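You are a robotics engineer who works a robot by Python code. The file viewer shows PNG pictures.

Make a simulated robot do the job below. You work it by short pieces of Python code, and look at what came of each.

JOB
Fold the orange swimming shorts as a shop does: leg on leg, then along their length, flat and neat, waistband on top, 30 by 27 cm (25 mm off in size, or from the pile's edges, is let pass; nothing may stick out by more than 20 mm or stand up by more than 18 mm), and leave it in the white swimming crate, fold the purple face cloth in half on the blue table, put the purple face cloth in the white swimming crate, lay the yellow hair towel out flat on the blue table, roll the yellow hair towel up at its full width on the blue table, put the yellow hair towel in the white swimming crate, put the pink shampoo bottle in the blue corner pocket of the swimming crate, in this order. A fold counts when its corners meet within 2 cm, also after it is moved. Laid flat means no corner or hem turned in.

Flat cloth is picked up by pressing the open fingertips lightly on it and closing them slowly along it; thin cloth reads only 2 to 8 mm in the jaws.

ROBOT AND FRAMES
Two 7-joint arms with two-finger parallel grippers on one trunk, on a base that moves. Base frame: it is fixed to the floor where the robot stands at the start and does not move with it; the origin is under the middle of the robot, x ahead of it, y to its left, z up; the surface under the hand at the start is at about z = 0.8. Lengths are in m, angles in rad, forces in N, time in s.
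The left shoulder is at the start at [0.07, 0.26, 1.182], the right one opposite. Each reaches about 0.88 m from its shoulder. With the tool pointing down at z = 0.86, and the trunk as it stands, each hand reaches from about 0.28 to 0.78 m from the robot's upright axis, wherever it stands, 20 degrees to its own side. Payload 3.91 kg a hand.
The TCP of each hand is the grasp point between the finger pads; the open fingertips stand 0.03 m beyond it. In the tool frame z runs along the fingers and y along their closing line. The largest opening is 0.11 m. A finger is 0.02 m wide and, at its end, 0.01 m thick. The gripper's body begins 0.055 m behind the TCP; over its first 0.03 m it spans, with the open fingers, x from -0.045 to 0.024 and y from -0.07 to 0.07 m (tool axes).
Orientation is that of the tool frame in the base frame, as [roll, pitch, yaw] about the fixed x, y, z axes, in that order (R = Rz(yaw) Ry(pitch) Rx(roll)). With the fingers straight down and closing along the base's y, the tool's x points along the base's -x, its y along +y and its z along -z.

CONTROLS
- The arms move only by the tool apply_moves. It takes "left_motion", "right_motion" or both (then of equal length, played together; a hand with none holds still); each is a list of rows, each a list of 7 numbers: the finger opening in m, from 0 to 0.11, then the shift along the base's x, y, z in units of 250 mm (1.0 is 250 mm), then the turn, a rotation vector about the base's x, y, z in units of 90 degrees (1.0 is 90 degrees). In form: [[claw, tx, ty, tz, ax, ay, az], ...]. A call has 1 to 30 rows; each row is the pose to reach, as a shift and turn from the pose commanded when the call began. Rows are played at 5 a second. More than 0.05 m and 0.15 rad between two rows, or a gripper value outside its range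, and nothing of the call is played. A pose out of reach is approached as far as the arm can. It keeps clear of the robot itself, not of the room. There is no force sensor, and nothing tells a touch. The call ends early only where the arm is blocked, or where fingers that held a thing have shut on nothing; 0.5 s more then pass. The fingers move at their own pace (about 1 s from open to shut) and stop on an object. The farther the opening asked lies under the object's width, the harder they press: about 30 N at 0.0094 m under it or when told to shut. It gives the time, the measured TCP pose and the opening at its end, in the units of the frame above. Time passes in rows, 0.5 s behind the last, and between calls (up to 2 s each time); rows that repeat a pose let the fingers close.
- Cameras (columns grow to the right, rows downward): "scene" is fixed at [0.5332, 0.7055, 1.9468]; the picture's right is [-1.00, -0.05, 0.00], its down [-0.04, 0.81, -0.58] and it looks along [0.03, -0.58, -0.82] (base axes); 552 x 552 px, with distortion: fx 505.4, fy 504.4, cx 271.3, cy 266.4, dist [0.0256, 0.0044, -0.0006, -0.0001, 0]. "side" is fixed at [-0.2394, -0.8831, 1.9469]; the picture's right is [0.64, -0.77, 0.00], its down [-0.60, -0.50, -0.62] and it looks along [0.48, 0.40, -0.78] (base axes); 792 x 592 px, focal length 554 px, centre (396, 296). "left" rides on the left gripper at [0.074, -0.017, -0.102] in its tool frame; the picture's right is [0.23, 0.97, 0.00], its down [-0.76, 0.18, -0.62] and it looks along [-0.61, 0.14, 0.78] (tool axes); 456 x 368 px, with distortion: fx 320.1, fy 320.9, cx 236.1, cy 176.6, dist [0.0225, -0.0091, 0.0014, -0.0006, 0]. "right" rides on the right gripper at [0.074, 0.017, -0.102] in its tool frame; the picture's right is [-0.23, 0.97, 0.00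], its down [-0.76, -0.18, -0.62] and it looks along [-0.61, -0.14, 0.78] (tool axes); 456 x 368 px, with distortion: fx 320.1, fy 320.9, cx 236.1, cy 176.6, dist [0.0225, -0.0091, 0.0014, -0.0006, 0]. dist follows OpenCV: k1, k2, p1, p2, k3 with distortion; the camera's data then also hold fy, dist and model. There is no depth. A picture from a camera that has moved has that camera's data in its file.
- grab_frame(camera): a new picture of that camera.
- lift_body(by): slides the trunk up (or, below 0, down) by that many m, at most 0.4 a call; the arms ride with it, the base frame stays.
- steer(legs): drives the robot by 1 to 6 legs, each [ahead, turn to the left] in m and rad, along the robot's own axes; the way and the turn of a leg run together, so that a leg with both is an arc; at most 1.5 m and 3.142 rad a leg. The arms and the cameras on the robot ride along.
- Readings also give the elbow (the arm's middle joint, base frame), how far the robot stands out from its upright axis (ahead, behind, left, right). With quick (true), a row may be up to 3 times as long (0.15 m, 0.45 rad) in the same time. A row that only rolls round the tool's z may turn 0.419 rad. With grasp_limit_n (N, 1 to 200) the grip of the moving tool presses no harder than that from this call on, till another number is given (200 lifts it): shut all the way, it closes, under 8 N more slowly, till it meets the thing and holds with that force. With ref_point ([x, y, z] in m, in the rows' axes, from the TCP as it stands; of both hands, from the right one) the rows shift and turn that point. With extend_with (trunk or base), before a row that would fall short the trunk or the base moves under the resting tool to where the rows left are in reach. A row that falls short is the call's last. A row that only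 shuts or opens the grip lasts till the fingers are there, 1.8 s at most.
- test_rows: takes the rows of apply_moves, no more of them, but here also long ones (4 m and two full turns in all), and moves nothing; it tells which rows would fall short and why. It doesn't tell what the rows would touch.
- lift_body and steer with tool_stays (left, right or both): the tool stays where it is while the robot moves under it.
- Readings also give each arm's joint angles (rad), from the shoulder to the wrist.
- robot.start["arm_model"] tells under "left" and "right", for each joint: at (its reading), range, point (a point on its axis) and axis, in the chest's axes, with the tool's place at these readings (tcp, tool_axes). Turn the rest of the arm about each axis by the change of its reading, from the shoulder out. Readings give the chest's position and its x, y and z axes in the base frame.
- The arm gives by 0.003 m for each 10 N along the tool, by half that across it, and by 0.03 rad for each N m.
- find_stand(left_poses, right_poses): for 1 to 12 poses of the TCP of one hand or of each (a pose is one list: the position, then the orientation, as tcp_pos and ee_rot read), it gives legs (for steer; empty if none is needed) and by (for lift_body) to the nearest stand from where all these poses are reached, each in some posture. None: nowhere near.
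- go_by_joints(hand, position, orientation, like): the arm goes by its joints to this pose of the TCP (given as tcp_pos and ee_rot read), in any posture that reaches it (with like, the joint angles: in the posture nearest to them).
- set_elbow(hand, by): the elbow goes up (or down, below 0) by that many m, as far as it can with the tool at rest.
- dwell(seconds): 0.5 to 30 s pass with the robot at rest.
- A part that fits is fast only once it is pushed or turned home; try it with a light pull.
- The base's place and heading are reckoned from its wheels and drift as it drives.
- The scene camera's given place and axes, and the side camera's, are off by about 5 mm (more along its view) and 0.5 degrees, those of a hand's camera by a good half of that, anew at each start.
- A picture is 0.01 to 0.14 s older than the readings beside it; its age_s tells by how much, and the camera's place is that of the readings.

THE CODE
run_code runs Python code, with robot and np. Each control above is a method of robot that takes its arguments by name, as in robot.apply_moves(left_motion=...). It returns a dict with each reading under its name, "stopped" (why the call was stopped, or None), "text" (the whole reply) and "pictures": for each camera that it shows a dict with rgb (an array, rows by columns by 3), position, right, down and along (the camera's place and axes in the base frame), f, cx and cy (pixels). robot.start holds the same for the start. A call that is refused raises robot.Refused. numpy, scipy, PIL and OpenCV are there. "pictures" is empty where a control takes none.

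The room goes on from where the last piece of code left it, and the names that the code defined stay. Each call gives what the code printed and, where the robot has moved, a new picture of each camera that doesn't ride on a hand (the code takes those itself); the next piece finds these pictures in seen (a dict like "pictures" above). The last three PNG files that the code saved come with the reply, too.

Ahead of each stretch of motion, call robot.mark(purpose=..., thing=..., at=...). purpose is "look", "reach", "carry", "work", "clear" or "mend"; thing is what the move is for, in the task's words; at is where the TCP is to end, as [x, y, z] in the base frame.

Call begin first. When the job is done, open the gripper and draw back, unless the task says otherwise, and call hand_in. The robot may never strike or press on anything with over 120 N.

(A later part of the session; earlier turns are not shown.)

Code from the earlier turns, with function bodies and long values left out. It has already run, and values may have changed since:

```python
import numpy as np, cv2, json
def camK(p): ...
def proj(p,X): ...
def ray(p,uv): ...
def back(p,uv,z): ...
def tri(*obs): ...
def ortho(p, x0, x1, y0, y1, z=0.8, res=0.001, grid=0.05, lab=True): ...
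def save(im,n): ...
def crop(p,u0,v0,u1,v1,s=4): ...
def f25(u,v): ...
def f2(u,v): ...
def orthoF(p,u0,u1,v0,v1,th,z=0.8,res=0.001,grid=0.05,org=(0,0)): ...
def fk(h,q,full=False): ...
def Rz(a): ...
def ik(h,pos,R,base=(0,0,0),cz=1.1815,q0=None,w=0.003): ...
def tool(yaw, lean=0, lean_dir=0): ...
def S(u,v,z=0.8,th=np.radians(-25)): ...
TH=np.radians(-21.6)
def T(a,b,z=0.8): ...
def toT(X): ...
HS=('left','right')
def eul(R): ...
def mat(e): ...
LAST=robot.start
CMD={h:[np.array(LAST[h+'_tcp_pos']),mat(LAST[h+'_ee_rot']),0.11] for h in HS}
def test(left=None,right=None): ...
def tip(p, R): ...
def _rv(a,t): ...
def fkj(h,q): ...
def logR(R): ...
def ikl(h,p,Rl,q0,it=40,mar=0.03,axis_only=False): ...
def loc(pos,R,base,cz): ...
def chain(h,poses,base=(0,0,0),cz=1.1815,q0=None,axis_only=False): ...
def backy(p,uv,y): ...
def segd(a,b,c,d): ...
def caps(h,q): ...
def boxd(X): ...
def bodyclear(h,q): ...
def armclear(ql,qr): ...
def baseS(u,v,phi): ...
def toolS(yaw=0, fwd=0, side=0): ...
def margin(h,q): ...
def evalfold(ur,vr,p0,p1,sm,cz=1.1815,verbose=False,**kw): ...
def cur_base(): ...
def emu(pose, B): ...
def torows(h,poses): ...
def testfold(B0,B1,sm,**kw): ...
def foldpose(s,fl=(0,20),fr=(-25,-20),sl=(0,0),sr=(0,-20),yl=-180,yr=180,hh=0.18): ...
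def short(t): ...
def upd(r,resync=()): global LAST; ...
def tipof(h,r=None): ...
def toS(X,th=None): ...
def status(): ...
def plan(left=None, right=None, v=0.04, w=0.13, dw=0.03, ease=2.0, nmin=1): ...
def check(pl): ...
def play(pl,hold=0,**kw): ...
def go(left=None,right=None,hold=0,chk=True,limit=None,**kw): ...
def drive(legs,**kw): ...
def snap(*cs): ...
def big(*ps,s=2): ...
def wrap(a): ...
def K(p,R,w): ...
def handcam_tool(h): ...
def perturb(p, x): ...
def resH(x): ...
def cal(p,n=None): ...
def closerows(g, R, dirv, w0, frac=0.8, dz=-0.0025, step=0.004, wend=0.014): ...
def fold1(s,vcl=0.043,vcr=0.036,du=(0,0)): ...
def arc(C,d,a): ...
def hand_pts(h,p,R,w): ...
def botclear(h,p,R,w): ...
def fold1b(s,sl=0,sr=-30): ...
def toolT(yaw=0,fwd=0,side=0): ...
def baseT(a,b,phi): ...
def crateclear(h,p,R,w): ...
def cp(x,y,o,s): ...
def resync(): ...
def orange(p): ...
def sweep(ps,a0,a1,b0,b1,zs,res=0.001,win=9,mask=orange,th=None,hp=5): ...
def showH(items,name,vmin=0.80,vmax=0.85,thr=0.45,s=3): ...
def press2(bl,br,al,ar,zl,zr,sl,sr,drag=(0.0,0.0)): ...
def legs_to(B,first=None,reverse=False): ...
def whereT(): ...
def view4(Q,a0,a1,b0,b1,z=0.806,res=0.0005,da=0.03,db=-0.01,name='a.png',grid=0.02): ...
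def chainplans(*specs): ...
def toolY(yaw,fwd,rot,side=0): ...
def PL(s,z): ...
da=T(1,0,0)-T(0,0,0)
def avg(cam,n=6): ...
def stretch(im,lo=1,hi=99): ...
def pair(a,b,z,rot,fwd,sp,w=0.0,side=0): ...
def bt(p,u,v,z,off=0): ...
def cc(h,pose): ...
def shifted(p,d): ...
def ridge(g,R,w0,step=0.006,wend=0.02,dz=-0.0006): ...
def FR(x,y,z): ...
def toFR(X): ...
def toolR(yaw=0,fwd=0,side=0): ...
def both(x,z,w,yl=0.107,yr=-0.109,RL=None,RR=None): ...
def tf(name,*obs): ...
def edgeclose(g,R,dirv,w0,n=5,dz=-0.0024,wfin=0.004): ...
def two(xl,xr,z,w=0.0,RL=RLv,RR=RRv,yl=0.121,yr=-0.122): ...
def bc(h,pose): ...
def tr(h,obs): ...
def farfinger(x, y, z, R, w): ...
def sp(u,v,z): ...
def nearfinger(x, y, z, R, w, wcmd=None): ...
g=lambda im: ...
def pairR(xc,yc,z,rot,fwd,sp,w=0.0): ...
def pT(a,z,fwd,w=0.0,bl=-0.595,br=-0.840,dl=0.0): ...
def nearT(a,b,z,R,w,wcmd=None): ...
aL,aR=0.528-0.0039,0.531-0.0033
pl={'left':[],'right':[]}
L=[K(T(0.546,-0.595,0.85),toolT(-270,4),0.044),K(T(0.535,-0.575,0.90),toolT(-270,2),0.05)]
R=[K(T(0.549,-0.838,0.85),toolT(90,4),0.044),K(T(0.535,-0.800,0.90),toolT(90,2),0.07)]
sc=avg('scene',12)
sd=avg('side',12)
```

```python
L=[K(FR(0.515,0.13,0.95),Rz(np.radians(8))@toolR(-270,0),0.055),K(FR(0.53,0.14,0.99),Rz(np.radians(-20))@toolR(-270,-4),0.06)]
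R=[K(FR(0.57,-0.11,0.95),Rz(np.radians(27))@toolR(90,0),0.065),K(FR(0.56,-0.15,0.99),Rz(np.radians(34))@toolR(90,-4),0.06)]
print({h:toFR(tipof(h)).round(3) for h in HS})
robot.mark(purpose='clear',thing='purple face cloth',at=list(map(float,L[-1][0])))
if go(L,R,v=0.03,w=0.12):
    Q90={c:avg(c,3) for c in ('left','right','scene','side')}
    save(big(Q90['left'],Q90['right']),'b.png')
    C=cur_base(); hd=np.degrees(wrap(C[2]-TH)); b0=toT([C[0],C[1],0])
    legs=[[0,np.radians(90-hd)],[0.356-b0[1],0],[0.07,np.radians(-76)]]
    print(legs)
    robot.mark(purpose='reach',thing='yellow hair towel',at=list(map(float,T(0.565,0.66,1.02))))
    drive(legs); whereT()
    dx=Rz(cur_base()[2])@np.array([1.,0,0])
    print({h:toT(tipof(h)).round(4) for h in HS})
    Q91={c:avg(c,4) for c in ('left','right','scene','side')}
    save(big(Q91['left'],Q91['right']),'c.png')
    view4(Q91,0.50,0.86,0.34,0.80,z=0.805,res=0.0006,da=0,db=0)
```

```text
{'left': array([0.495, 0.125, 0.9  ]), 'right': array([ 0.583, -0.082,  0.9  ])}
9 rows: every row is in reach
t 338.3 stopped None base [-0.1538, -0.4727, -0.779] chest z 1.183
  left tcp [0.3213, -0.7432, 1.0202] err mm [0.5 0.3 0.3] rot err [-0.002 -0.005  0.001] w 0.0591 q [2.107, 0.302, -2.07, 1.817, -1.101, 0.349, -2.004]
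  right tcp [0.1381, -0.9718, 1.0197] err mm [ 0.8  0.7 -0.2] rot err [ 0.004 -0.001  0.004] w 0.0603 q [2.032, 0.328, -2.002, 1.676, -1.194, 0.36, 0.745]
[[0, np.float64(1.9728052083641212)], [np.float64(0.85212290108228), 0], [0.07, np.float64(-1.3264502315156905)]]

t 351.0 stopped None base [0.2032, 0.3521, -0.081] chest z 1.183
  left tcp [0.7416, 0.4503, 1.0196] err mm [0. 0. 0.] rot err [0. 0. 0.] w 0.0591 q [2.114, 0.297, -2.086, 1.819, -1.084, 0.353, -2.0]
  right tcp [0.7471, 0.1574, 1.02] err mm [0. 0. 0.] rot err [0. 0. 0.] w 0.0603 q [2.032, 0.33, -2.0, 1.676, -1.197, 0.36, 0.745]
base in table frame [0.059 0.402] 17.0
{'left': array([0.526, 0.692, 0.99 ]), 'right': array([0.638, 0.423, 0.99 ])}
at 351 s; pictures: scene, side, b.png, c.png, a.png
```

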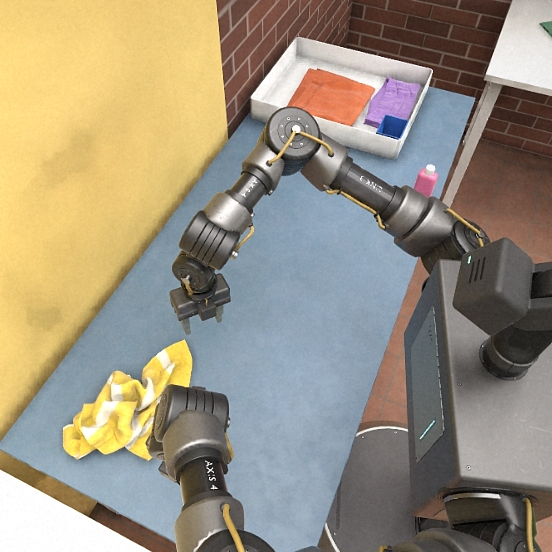

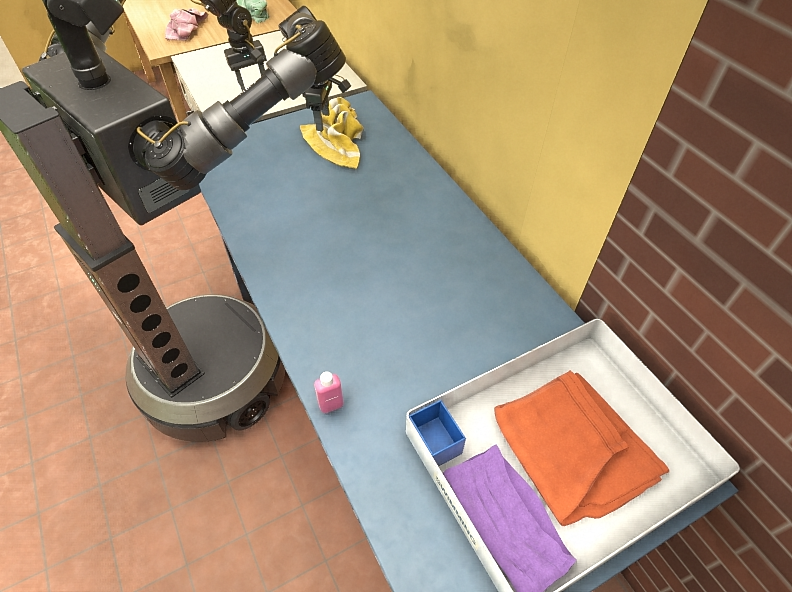

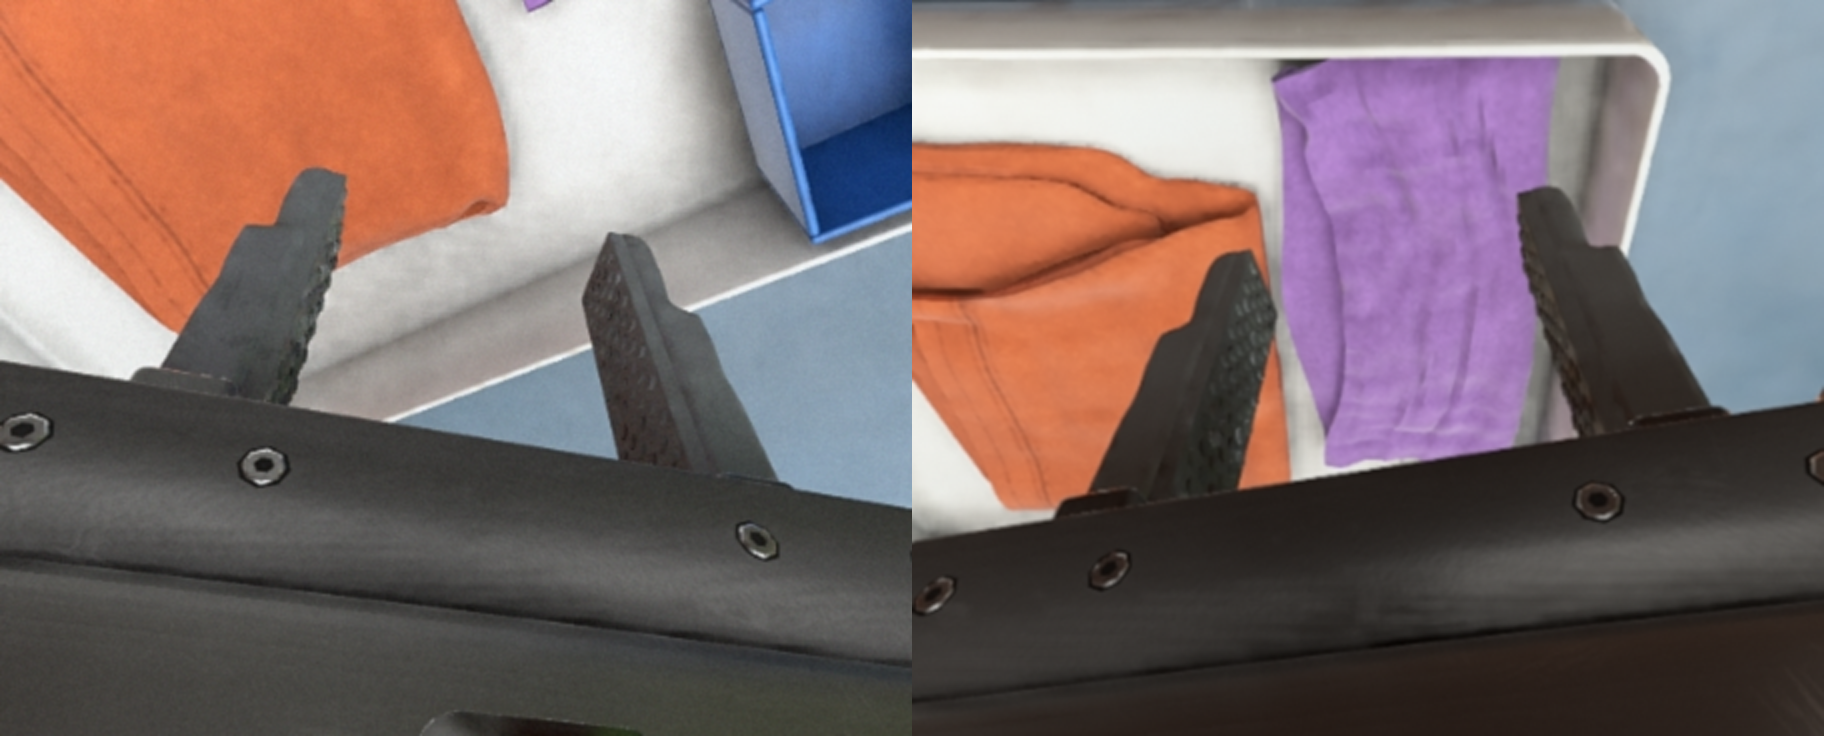

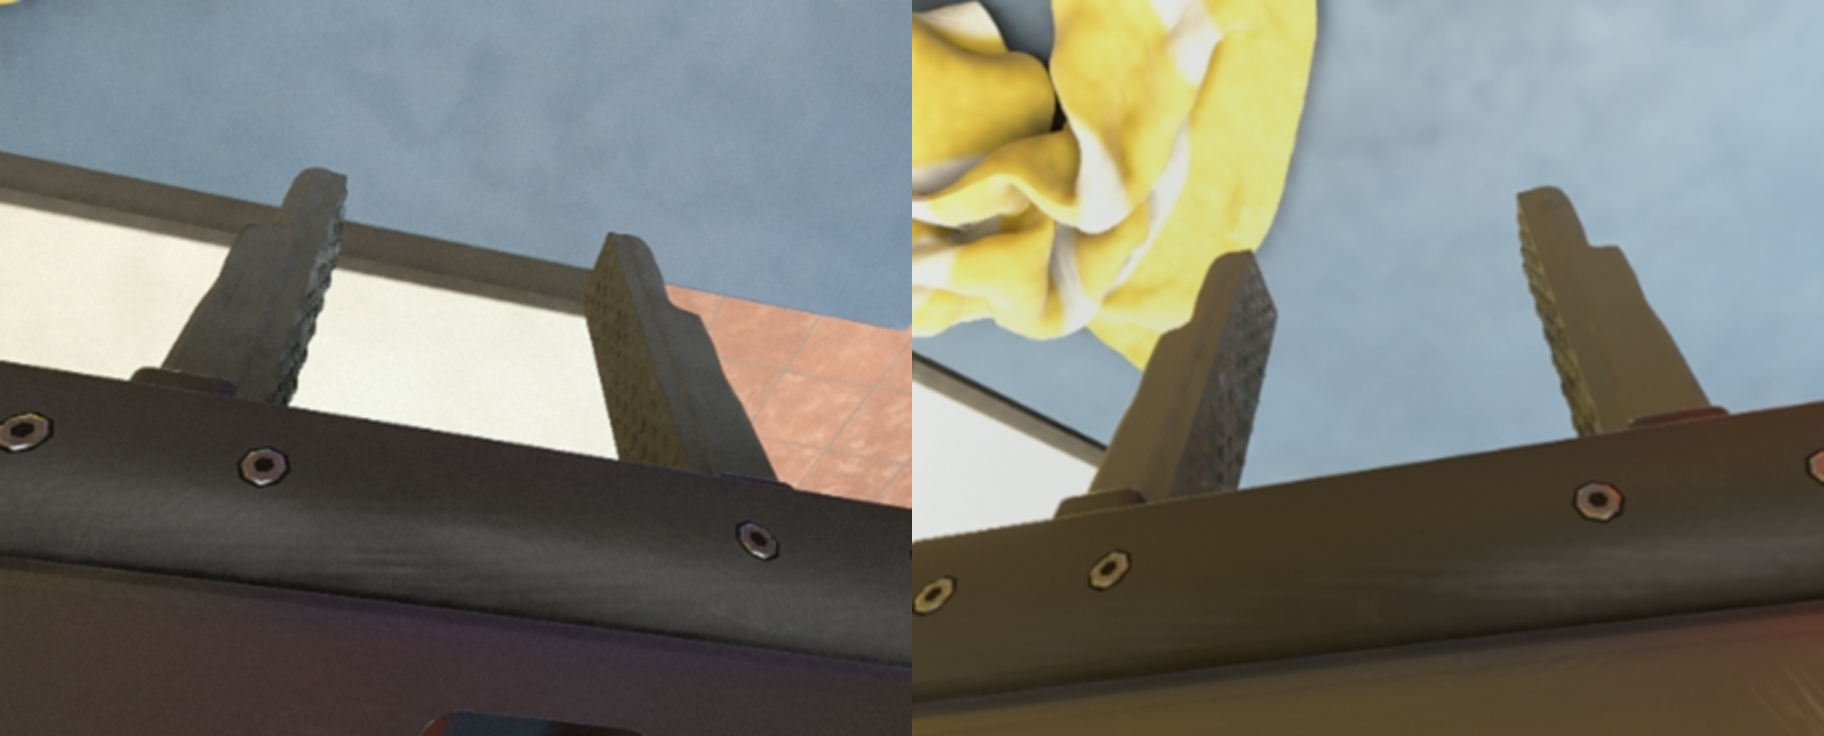

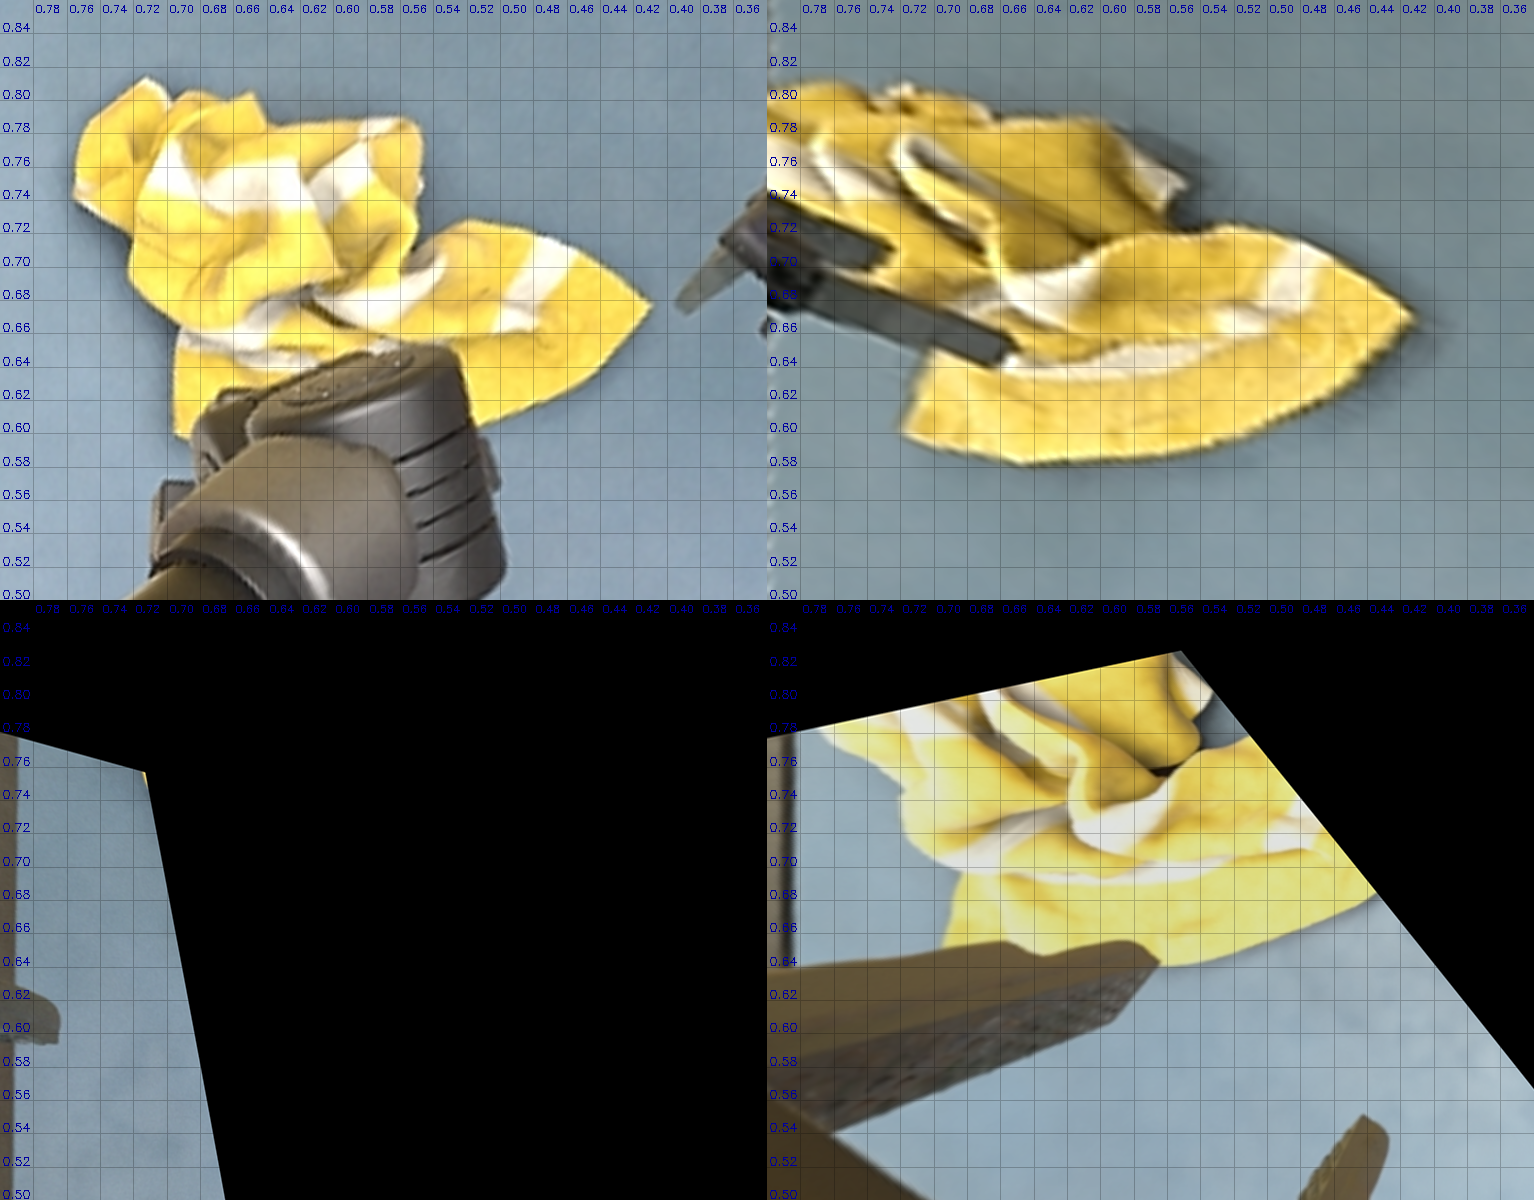

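```python
sc=avg('scene',10); sd=avg('side',10)
save(np.hstack([crop(sc,355,70,430,135,12),crop(sd,500,520,590,592,11)[:780]]),'b.png')
DR=np.array([0.052,-0.015])
def edgepose(h,a,b,z,rot,f,w,wcmd=None):
    # pose whose FAR fingertip's inner face is at (a,b,z); closing line turned by rot from +a
    R=toolY(-270 if h=='left' else 90,f,rot); e=Rz(TH+np.radians(rot))@np.array([1.,0,0])
    yv=R[:,1]*np.sign(R[:,1]@e)
    return K(T(a,b,z)-yv*(w/2),R,w if wcmd is None else wcmd)
L=[edgepose('left',0.675,0.665,0.87,-6,-5,0.06),edgepose('left',0.680,0.660,0.803,-6,-4,0.06),edgepose('left',0.680,0.660,0.803,-6,-8,0.0)]
R=[edgepose('right',0.728,0.425,0.87,50,-5,0.06),edgepose('right',0.733,0.433,0.803,50,-4,0.06),edgepose('right',0.733,0.433,0.803,50,-8,0.0)]
print(short(test(L,R)['text'])); print(toFR(L[-1][0]),toFR(R[-1][0]))
```

```text
every row is in reach
[0.665 0.067 0.833] [ 0.65  -0.169  0.833]
at 351 s; pictures: scene, side, b.png
```

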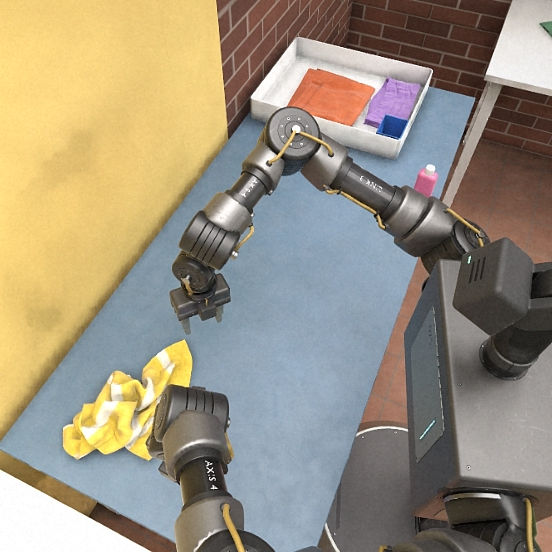

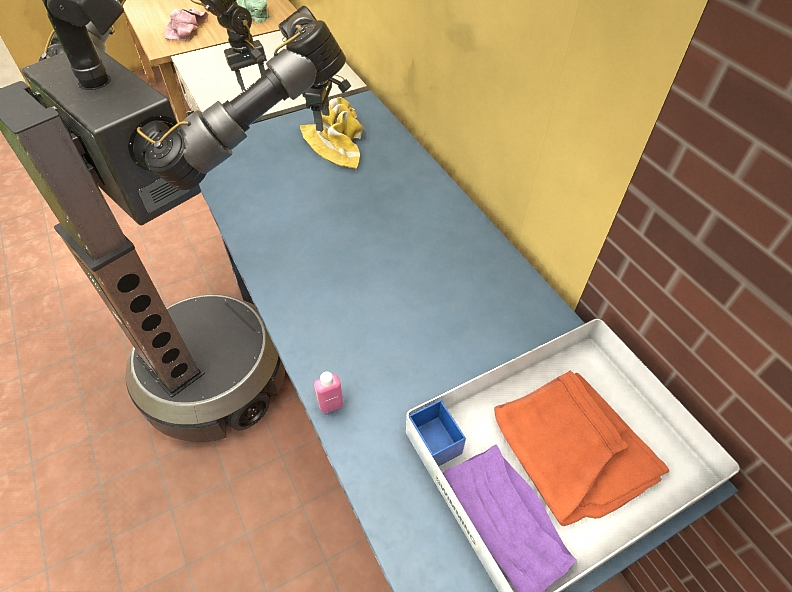

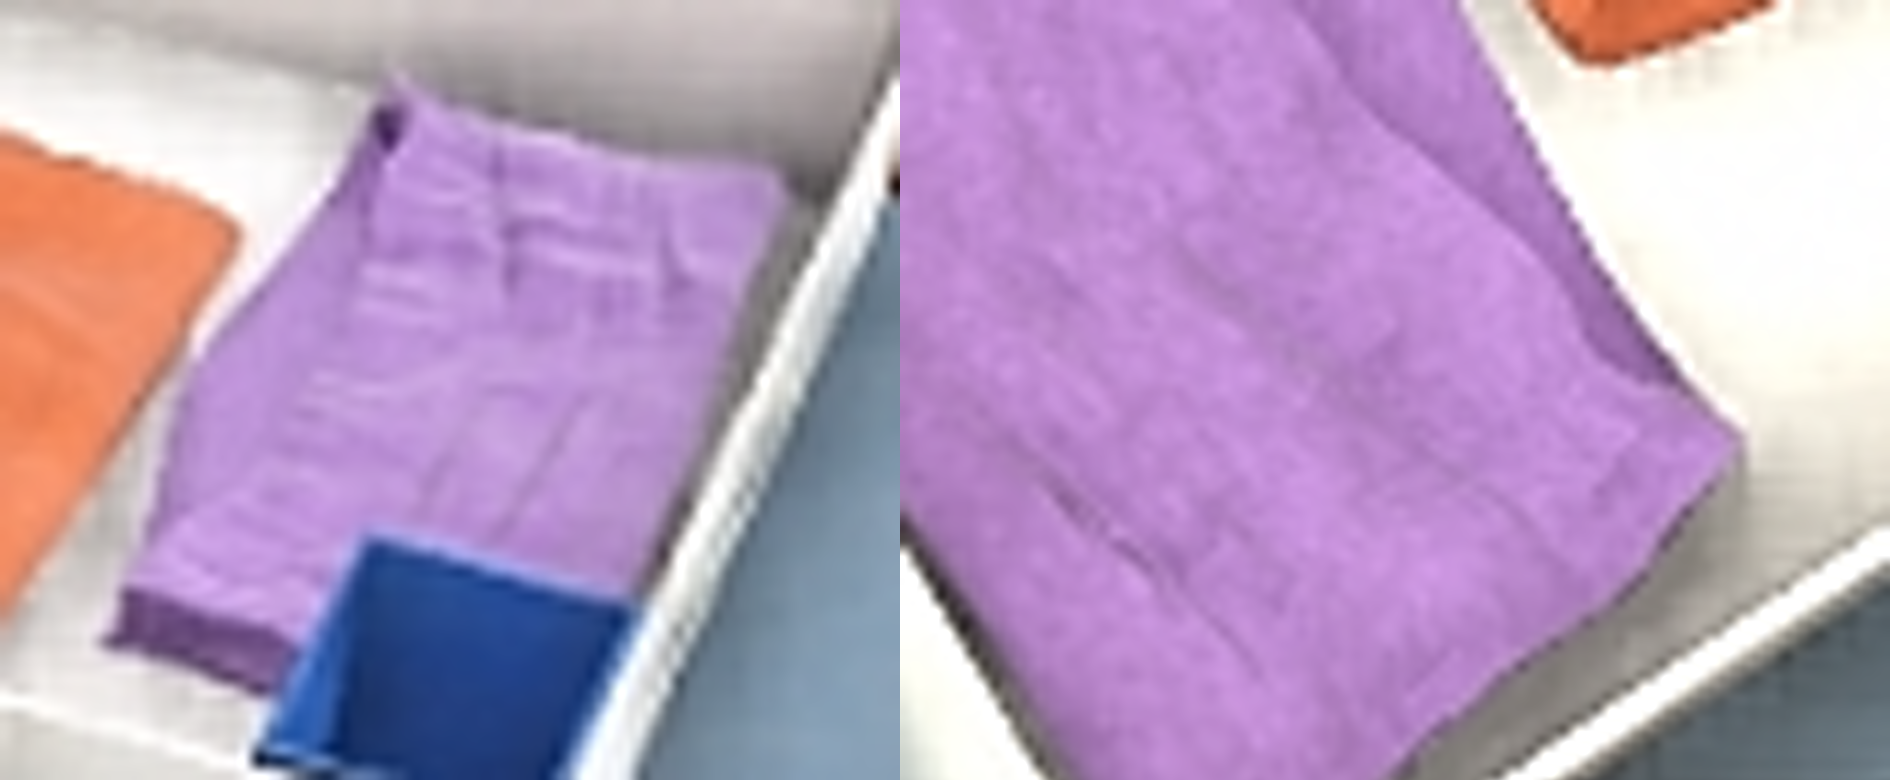

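```python
L=[edgepose('left',0.672,0.665,0.865,-6,-5,0.06)]
R=[edgepose('right',0.728,0.425,0.865,50,-5,0.06)]
robot.mark(purpose='reach',thing='yellow hair towel',at=list(map(float,L[-1][0])))
if go(L,R,v=0.035):
    Q92={c:avg(c,4) for c in ('left','right')}
    save(big(Q92['left'],Q92['right']),'b.png')
    save(np.hstack([orthoF(cal(Q92['left']),0.58,0.78,0.58,0.78,TH,0.805,0.0003,0.01),orthoF(cal(Q92['right']),0.62,0.82,0.34,0.54,TH,0.805,0.0003,0.01)]),'a.png')
```

```text
7 rows: every row is in reach
t 353.5 stopped None base [0.2032, 0.3521, -0.081] chest z 1.1835
  left tcp [0.8406, 0.3854, 0.8925] err mm [-0.2 -0.6  0.2] rot err [ 0.003 -0.002  0.004] w 0.0591 q [1.798, 0.017, -2.236, 1.208, -0.955, 0.368, -2.278]
  right tcp [0.8058, 0.1105, 0.892] err mm [ 1.1 -1.2 -0.3] rot err [-0.001 -0.002  0.   ] w 0.0603 q [1.785, 0.319, -2.138, 1.393, -1.033, 0.241, 0.527]
at 354 s; pictures: scene, side, b.png, a.png
```

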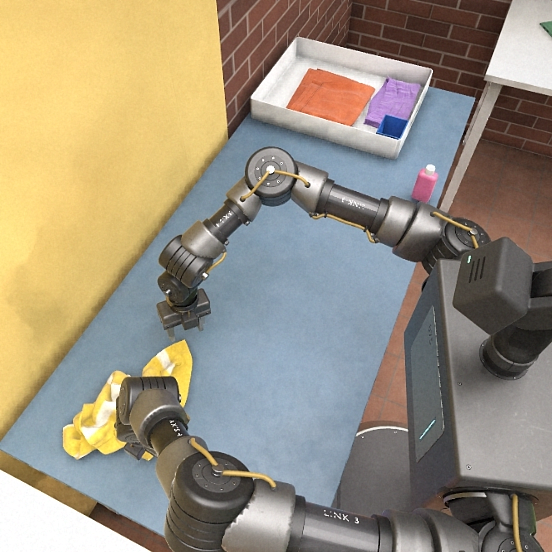

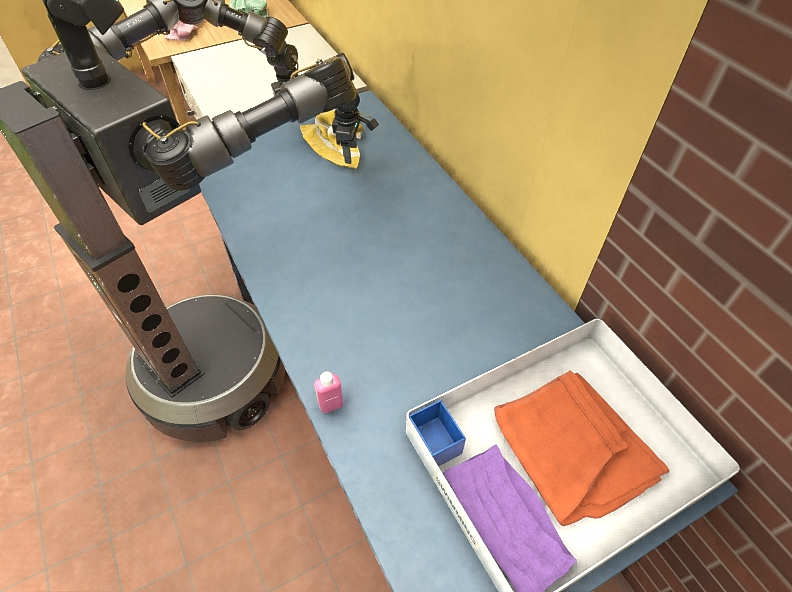

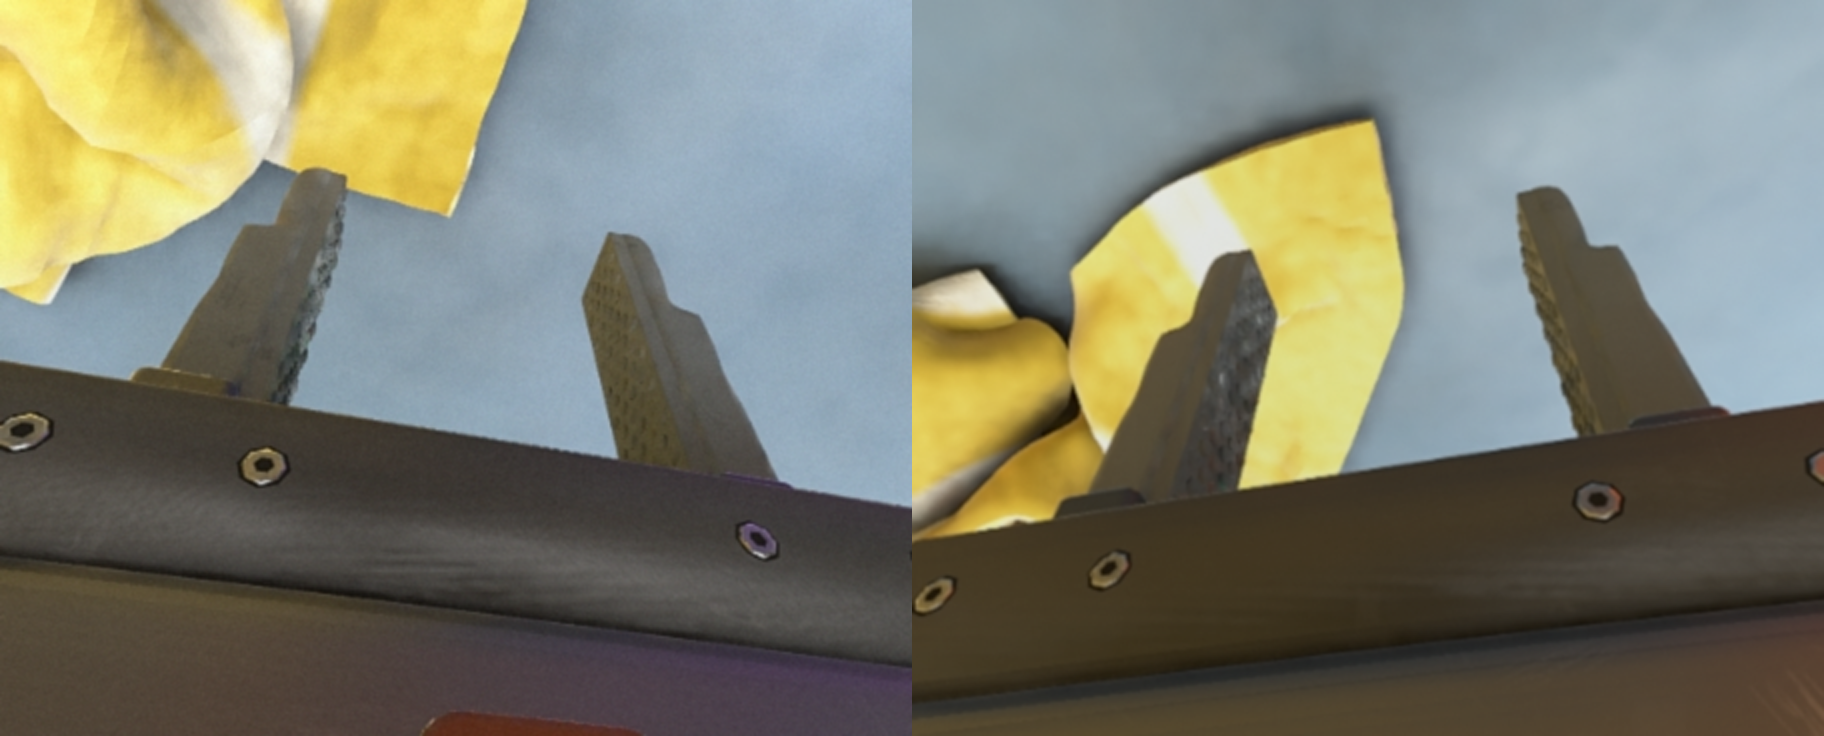

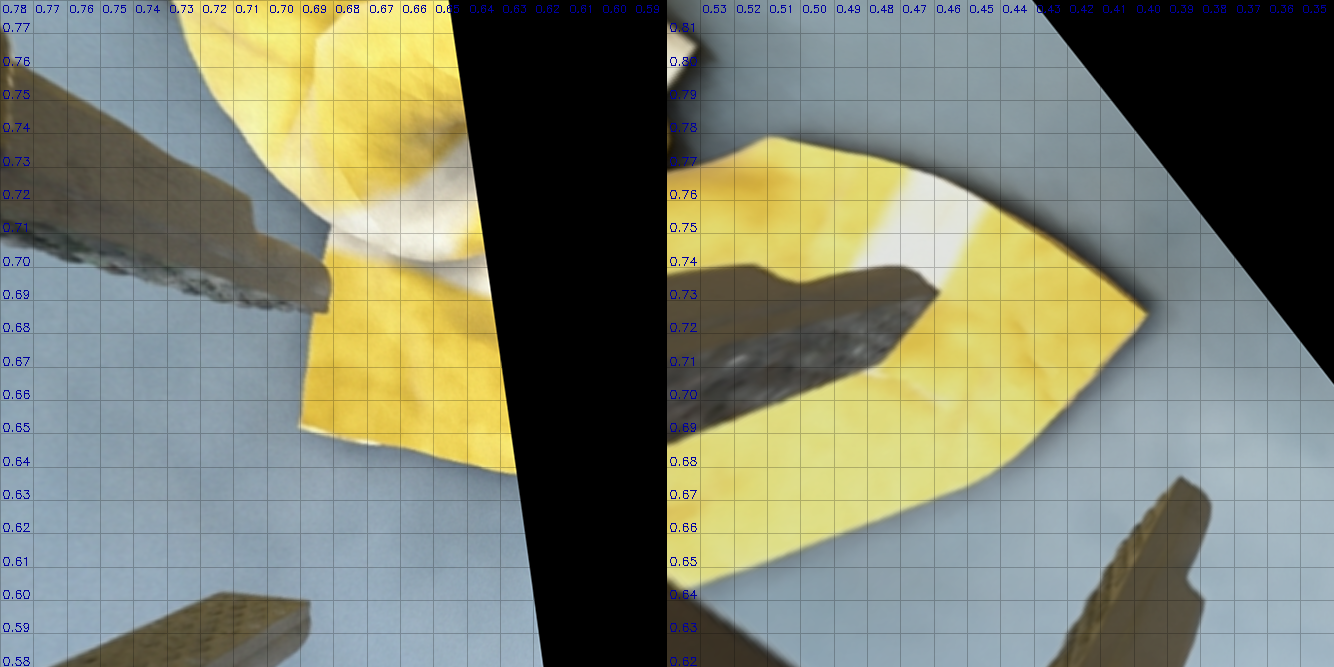

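```python
r=robot.grab_frame(camera='side')
ok=all(np.linalg.norm(np.array(r.get(h+'_tcp_pos',LAST[h+'_tcp_pos']))-CMD[h][0])<0.004 for h in HS); print('pose as left:',ok,r.get('t'))
gl=(0.680,0.662); gr=(0.7346,0.4317)
if ok:
    La=[edgepose('left',*gl,0.825,-10,-3.5,0.052),edgepose('left',*gl,0.8016,-10,-2.6,0.05)]
    Ra=[edgepose('right',*gr,0.825,47,-3.5,0.052),edgepose('right',*gr,0.8016,47,-2.6,0.05)]
    pl=plan(La,Ra,v=0.016,w=0.07,ease=1.5)
    for (wl,c,z,f) in [(0.043,None,0.8012,-3),(0.036,None,0.801,-3.6),(0.029,None,0.801,-4.4),(0.022,None,0.801,-5.5),(0.015,None,0.801,-7),(0.009,0.0,0.8015,-7),(0.005,0.0,0.8025,-7)]:
        pl['left'].append(edgepose('left',*gl,z,-10,f,wl,c)); pl['right'].append(edgepose('right',*gr,z,47,f,wl,c))
    robot.mark(purpose='reach',thing='yellow hair towel',at=list(map(float,pl['left'][-1][0])))
    if check(pl):
        play(pl)
        Q93={c:avg(c,3) for c in ('left','right')}
        save(big(Q93['left'],Q93['right']),'b.png')
```

```text
pose as left: True None
13 rows: every row is in reach
t 356.7 stopped None base [0.2032, 0.3521, -0.081] chest z 1.1833
  left tcp [0.8699, 0.3689, 0.8326] err mm [-0.8  0.5  0.6] rot err [ 0.002 -0.002  0.001] w 0.007 q [1.627, -0.068, -2.248, 0.916, -0.929, 0.368, -2.484]
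  right tcp [0.8364, 0.1276, 0.833] err mm [ 0.  -0.7  1. ] rot err [-0.001 -0.002 -0.004] w 0.0029 q [1.646, 0.227, -2.15, 1.175, -0.956, 0.216, 0.504]
at 357 s; pictures: scene, side, b.png
```

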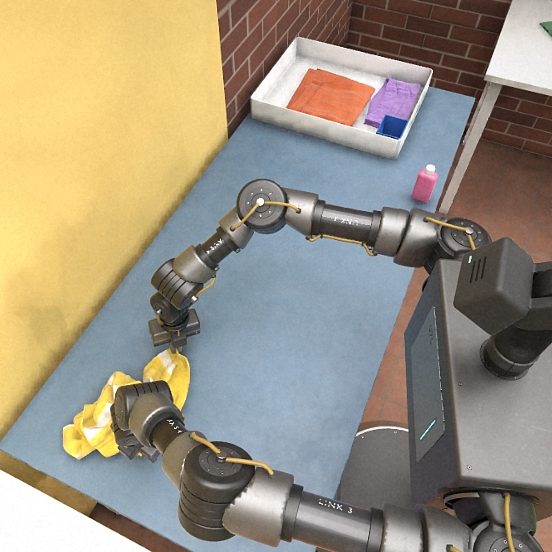

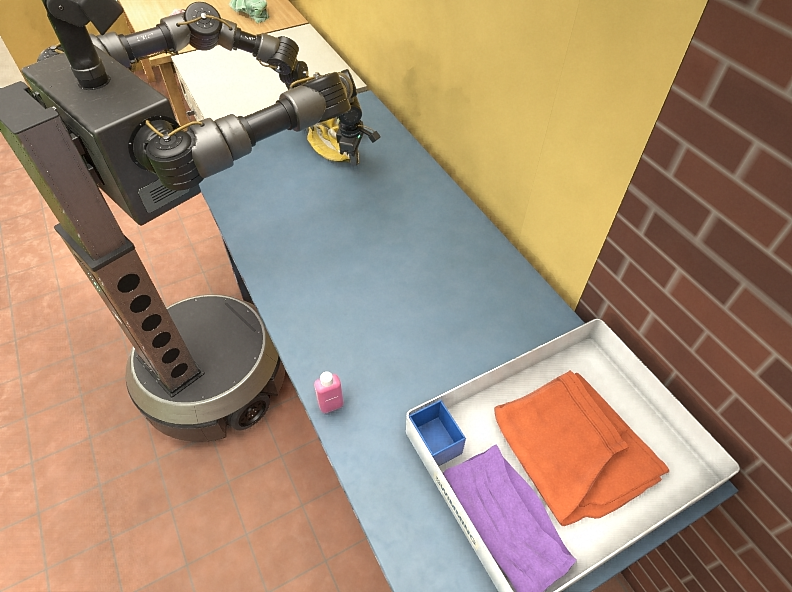

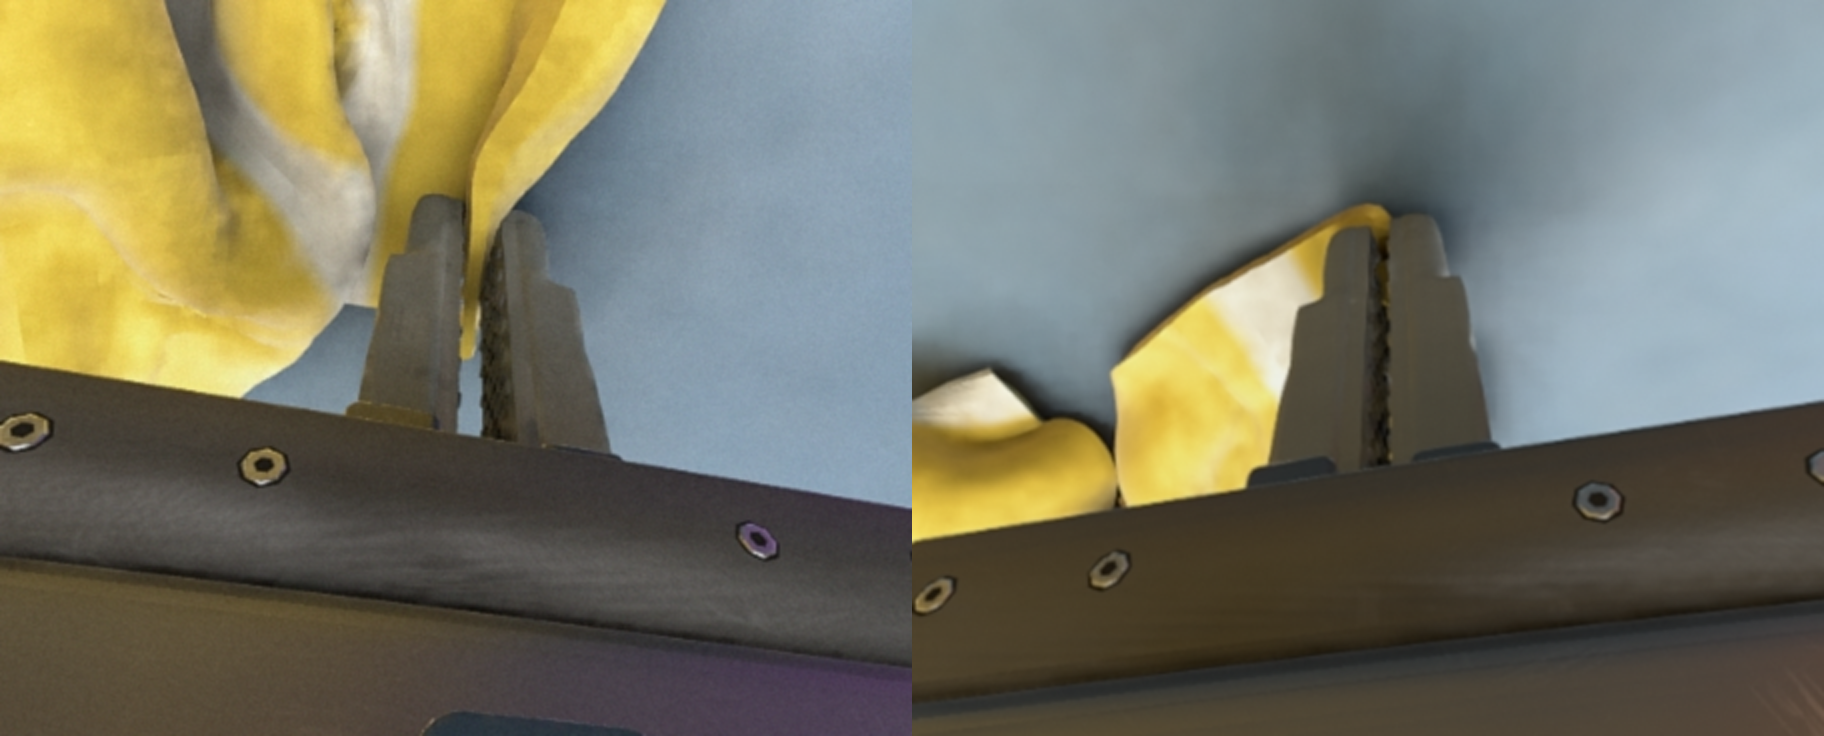

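```python
print({h:toFR(tipof(h)).round(3) for h in HS})
def liftkeys(zt,xt,f):
    L=[K(FR(0.672,0.074,0.86),Rz(np.radians(-18))@toolR(-270,-6),0),K(FR(0.655,0.095,0.96),Rz(np.radians(-4))@toolR(-270,-6),0)]
    R=[K(FR(0.655,-0.172,0.86),Rz(np.radians(18))@toolR(90,-6),0),K(FR(0.65,-0.168,0.96),Rz(np.radians(4))@toolR(90,-6),0)]
    for k in (pairR(0.60,-0.015,(0.96+zt)/2,0,(f-6)/2,0.27),pairR(xt,0,zt,0,f,0.27)): L.append(k[0]); R.append(k[1])
    return L,R
for zt,xt,f in [(1.36,0.55,-10),(1.36,0.58,-25),(1.42,0.58,-30),(1.48,0.58,-40)]:
    print(zt,xt,f,end=' '); check(plan(*liftkeys(zt,xt,f),v=0.035))
```

```text
{'left': array([0.666, 0.069, 0.803]), 'right': array([ 0.653, -0.171,  0.803])}
1.36 0.55 -10 19 rows: left hand would fall short: row 17, 18, 19 (row 17: joint 3 at its end ; short by 0.005 m and 0.0 rad; the last pose is in reach with the trunk moved by 0.05 m)
right hand would fall short: row 17, 18, 19 (row 17: joint 3 at its end ; short by 0.004 m and 0.0 rad; the last pose is in reach with the trunk moved by 0.05 m)
1.36 0.58 -25 19 rows: every row is in reach
1.42 0.58 -30 21 rows: every row is in reach
1.48 0.58 -40 22 rows: every row is in reach
at 357 s; pictures: scene, side
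```

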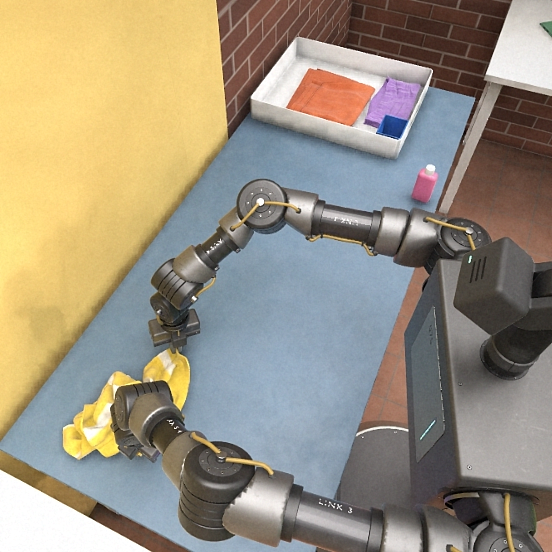

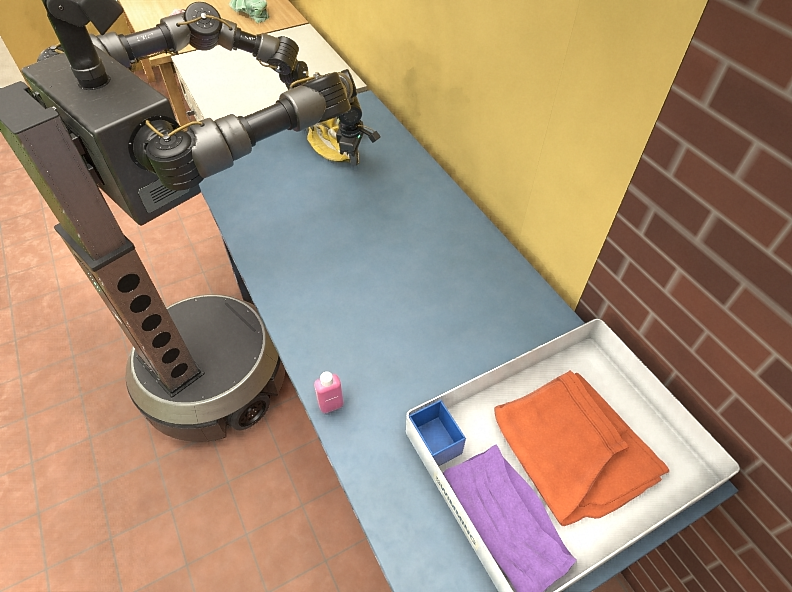

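```python
L,R=liftkeys(1.38,0.62,-30)
robot.mark(purpose='work',thing='yellow hair towel',at=list(map(float,L[-1][0])))
if go(L,R,v=0.032,ease=2.5):
    Q94={c:avg(c,2) for c in ('left','right','scene','side')}
    save(big(Q94['left'],Q94['right']),'b.png')
    save(np.hstack([crop(Q94['scene'],0,250,300,550,3),crop(Q94['side'],220,0,445,225,4)]),'c.png')
```

```text
21 rows: every row is in reach
t 361.8 stopped None base [0.2032, 0.3521, -0.081] chest z 1.183
  left tcp [0.8167, 0.4372, 1.4064] err mm [-0.4 -0.5  0.4] rot err [-0.    -0.002 -0.002] w 0.0066 q [2.644, -0.035, -2.311, 0.927, -1.316, 0.881, -2.278]
  right tcp [0.7957, 0.1675, 1.4061] err mm [ 0.4 -1.1  0.1] rot err [-0.    -0.002 -0.003] w 0.0029 q [2.646, -0.028, -2.316, 0.935, -1.312, 0.876, 0.867]
at 366 s; pictures: scene, side, b.png, c.png
```

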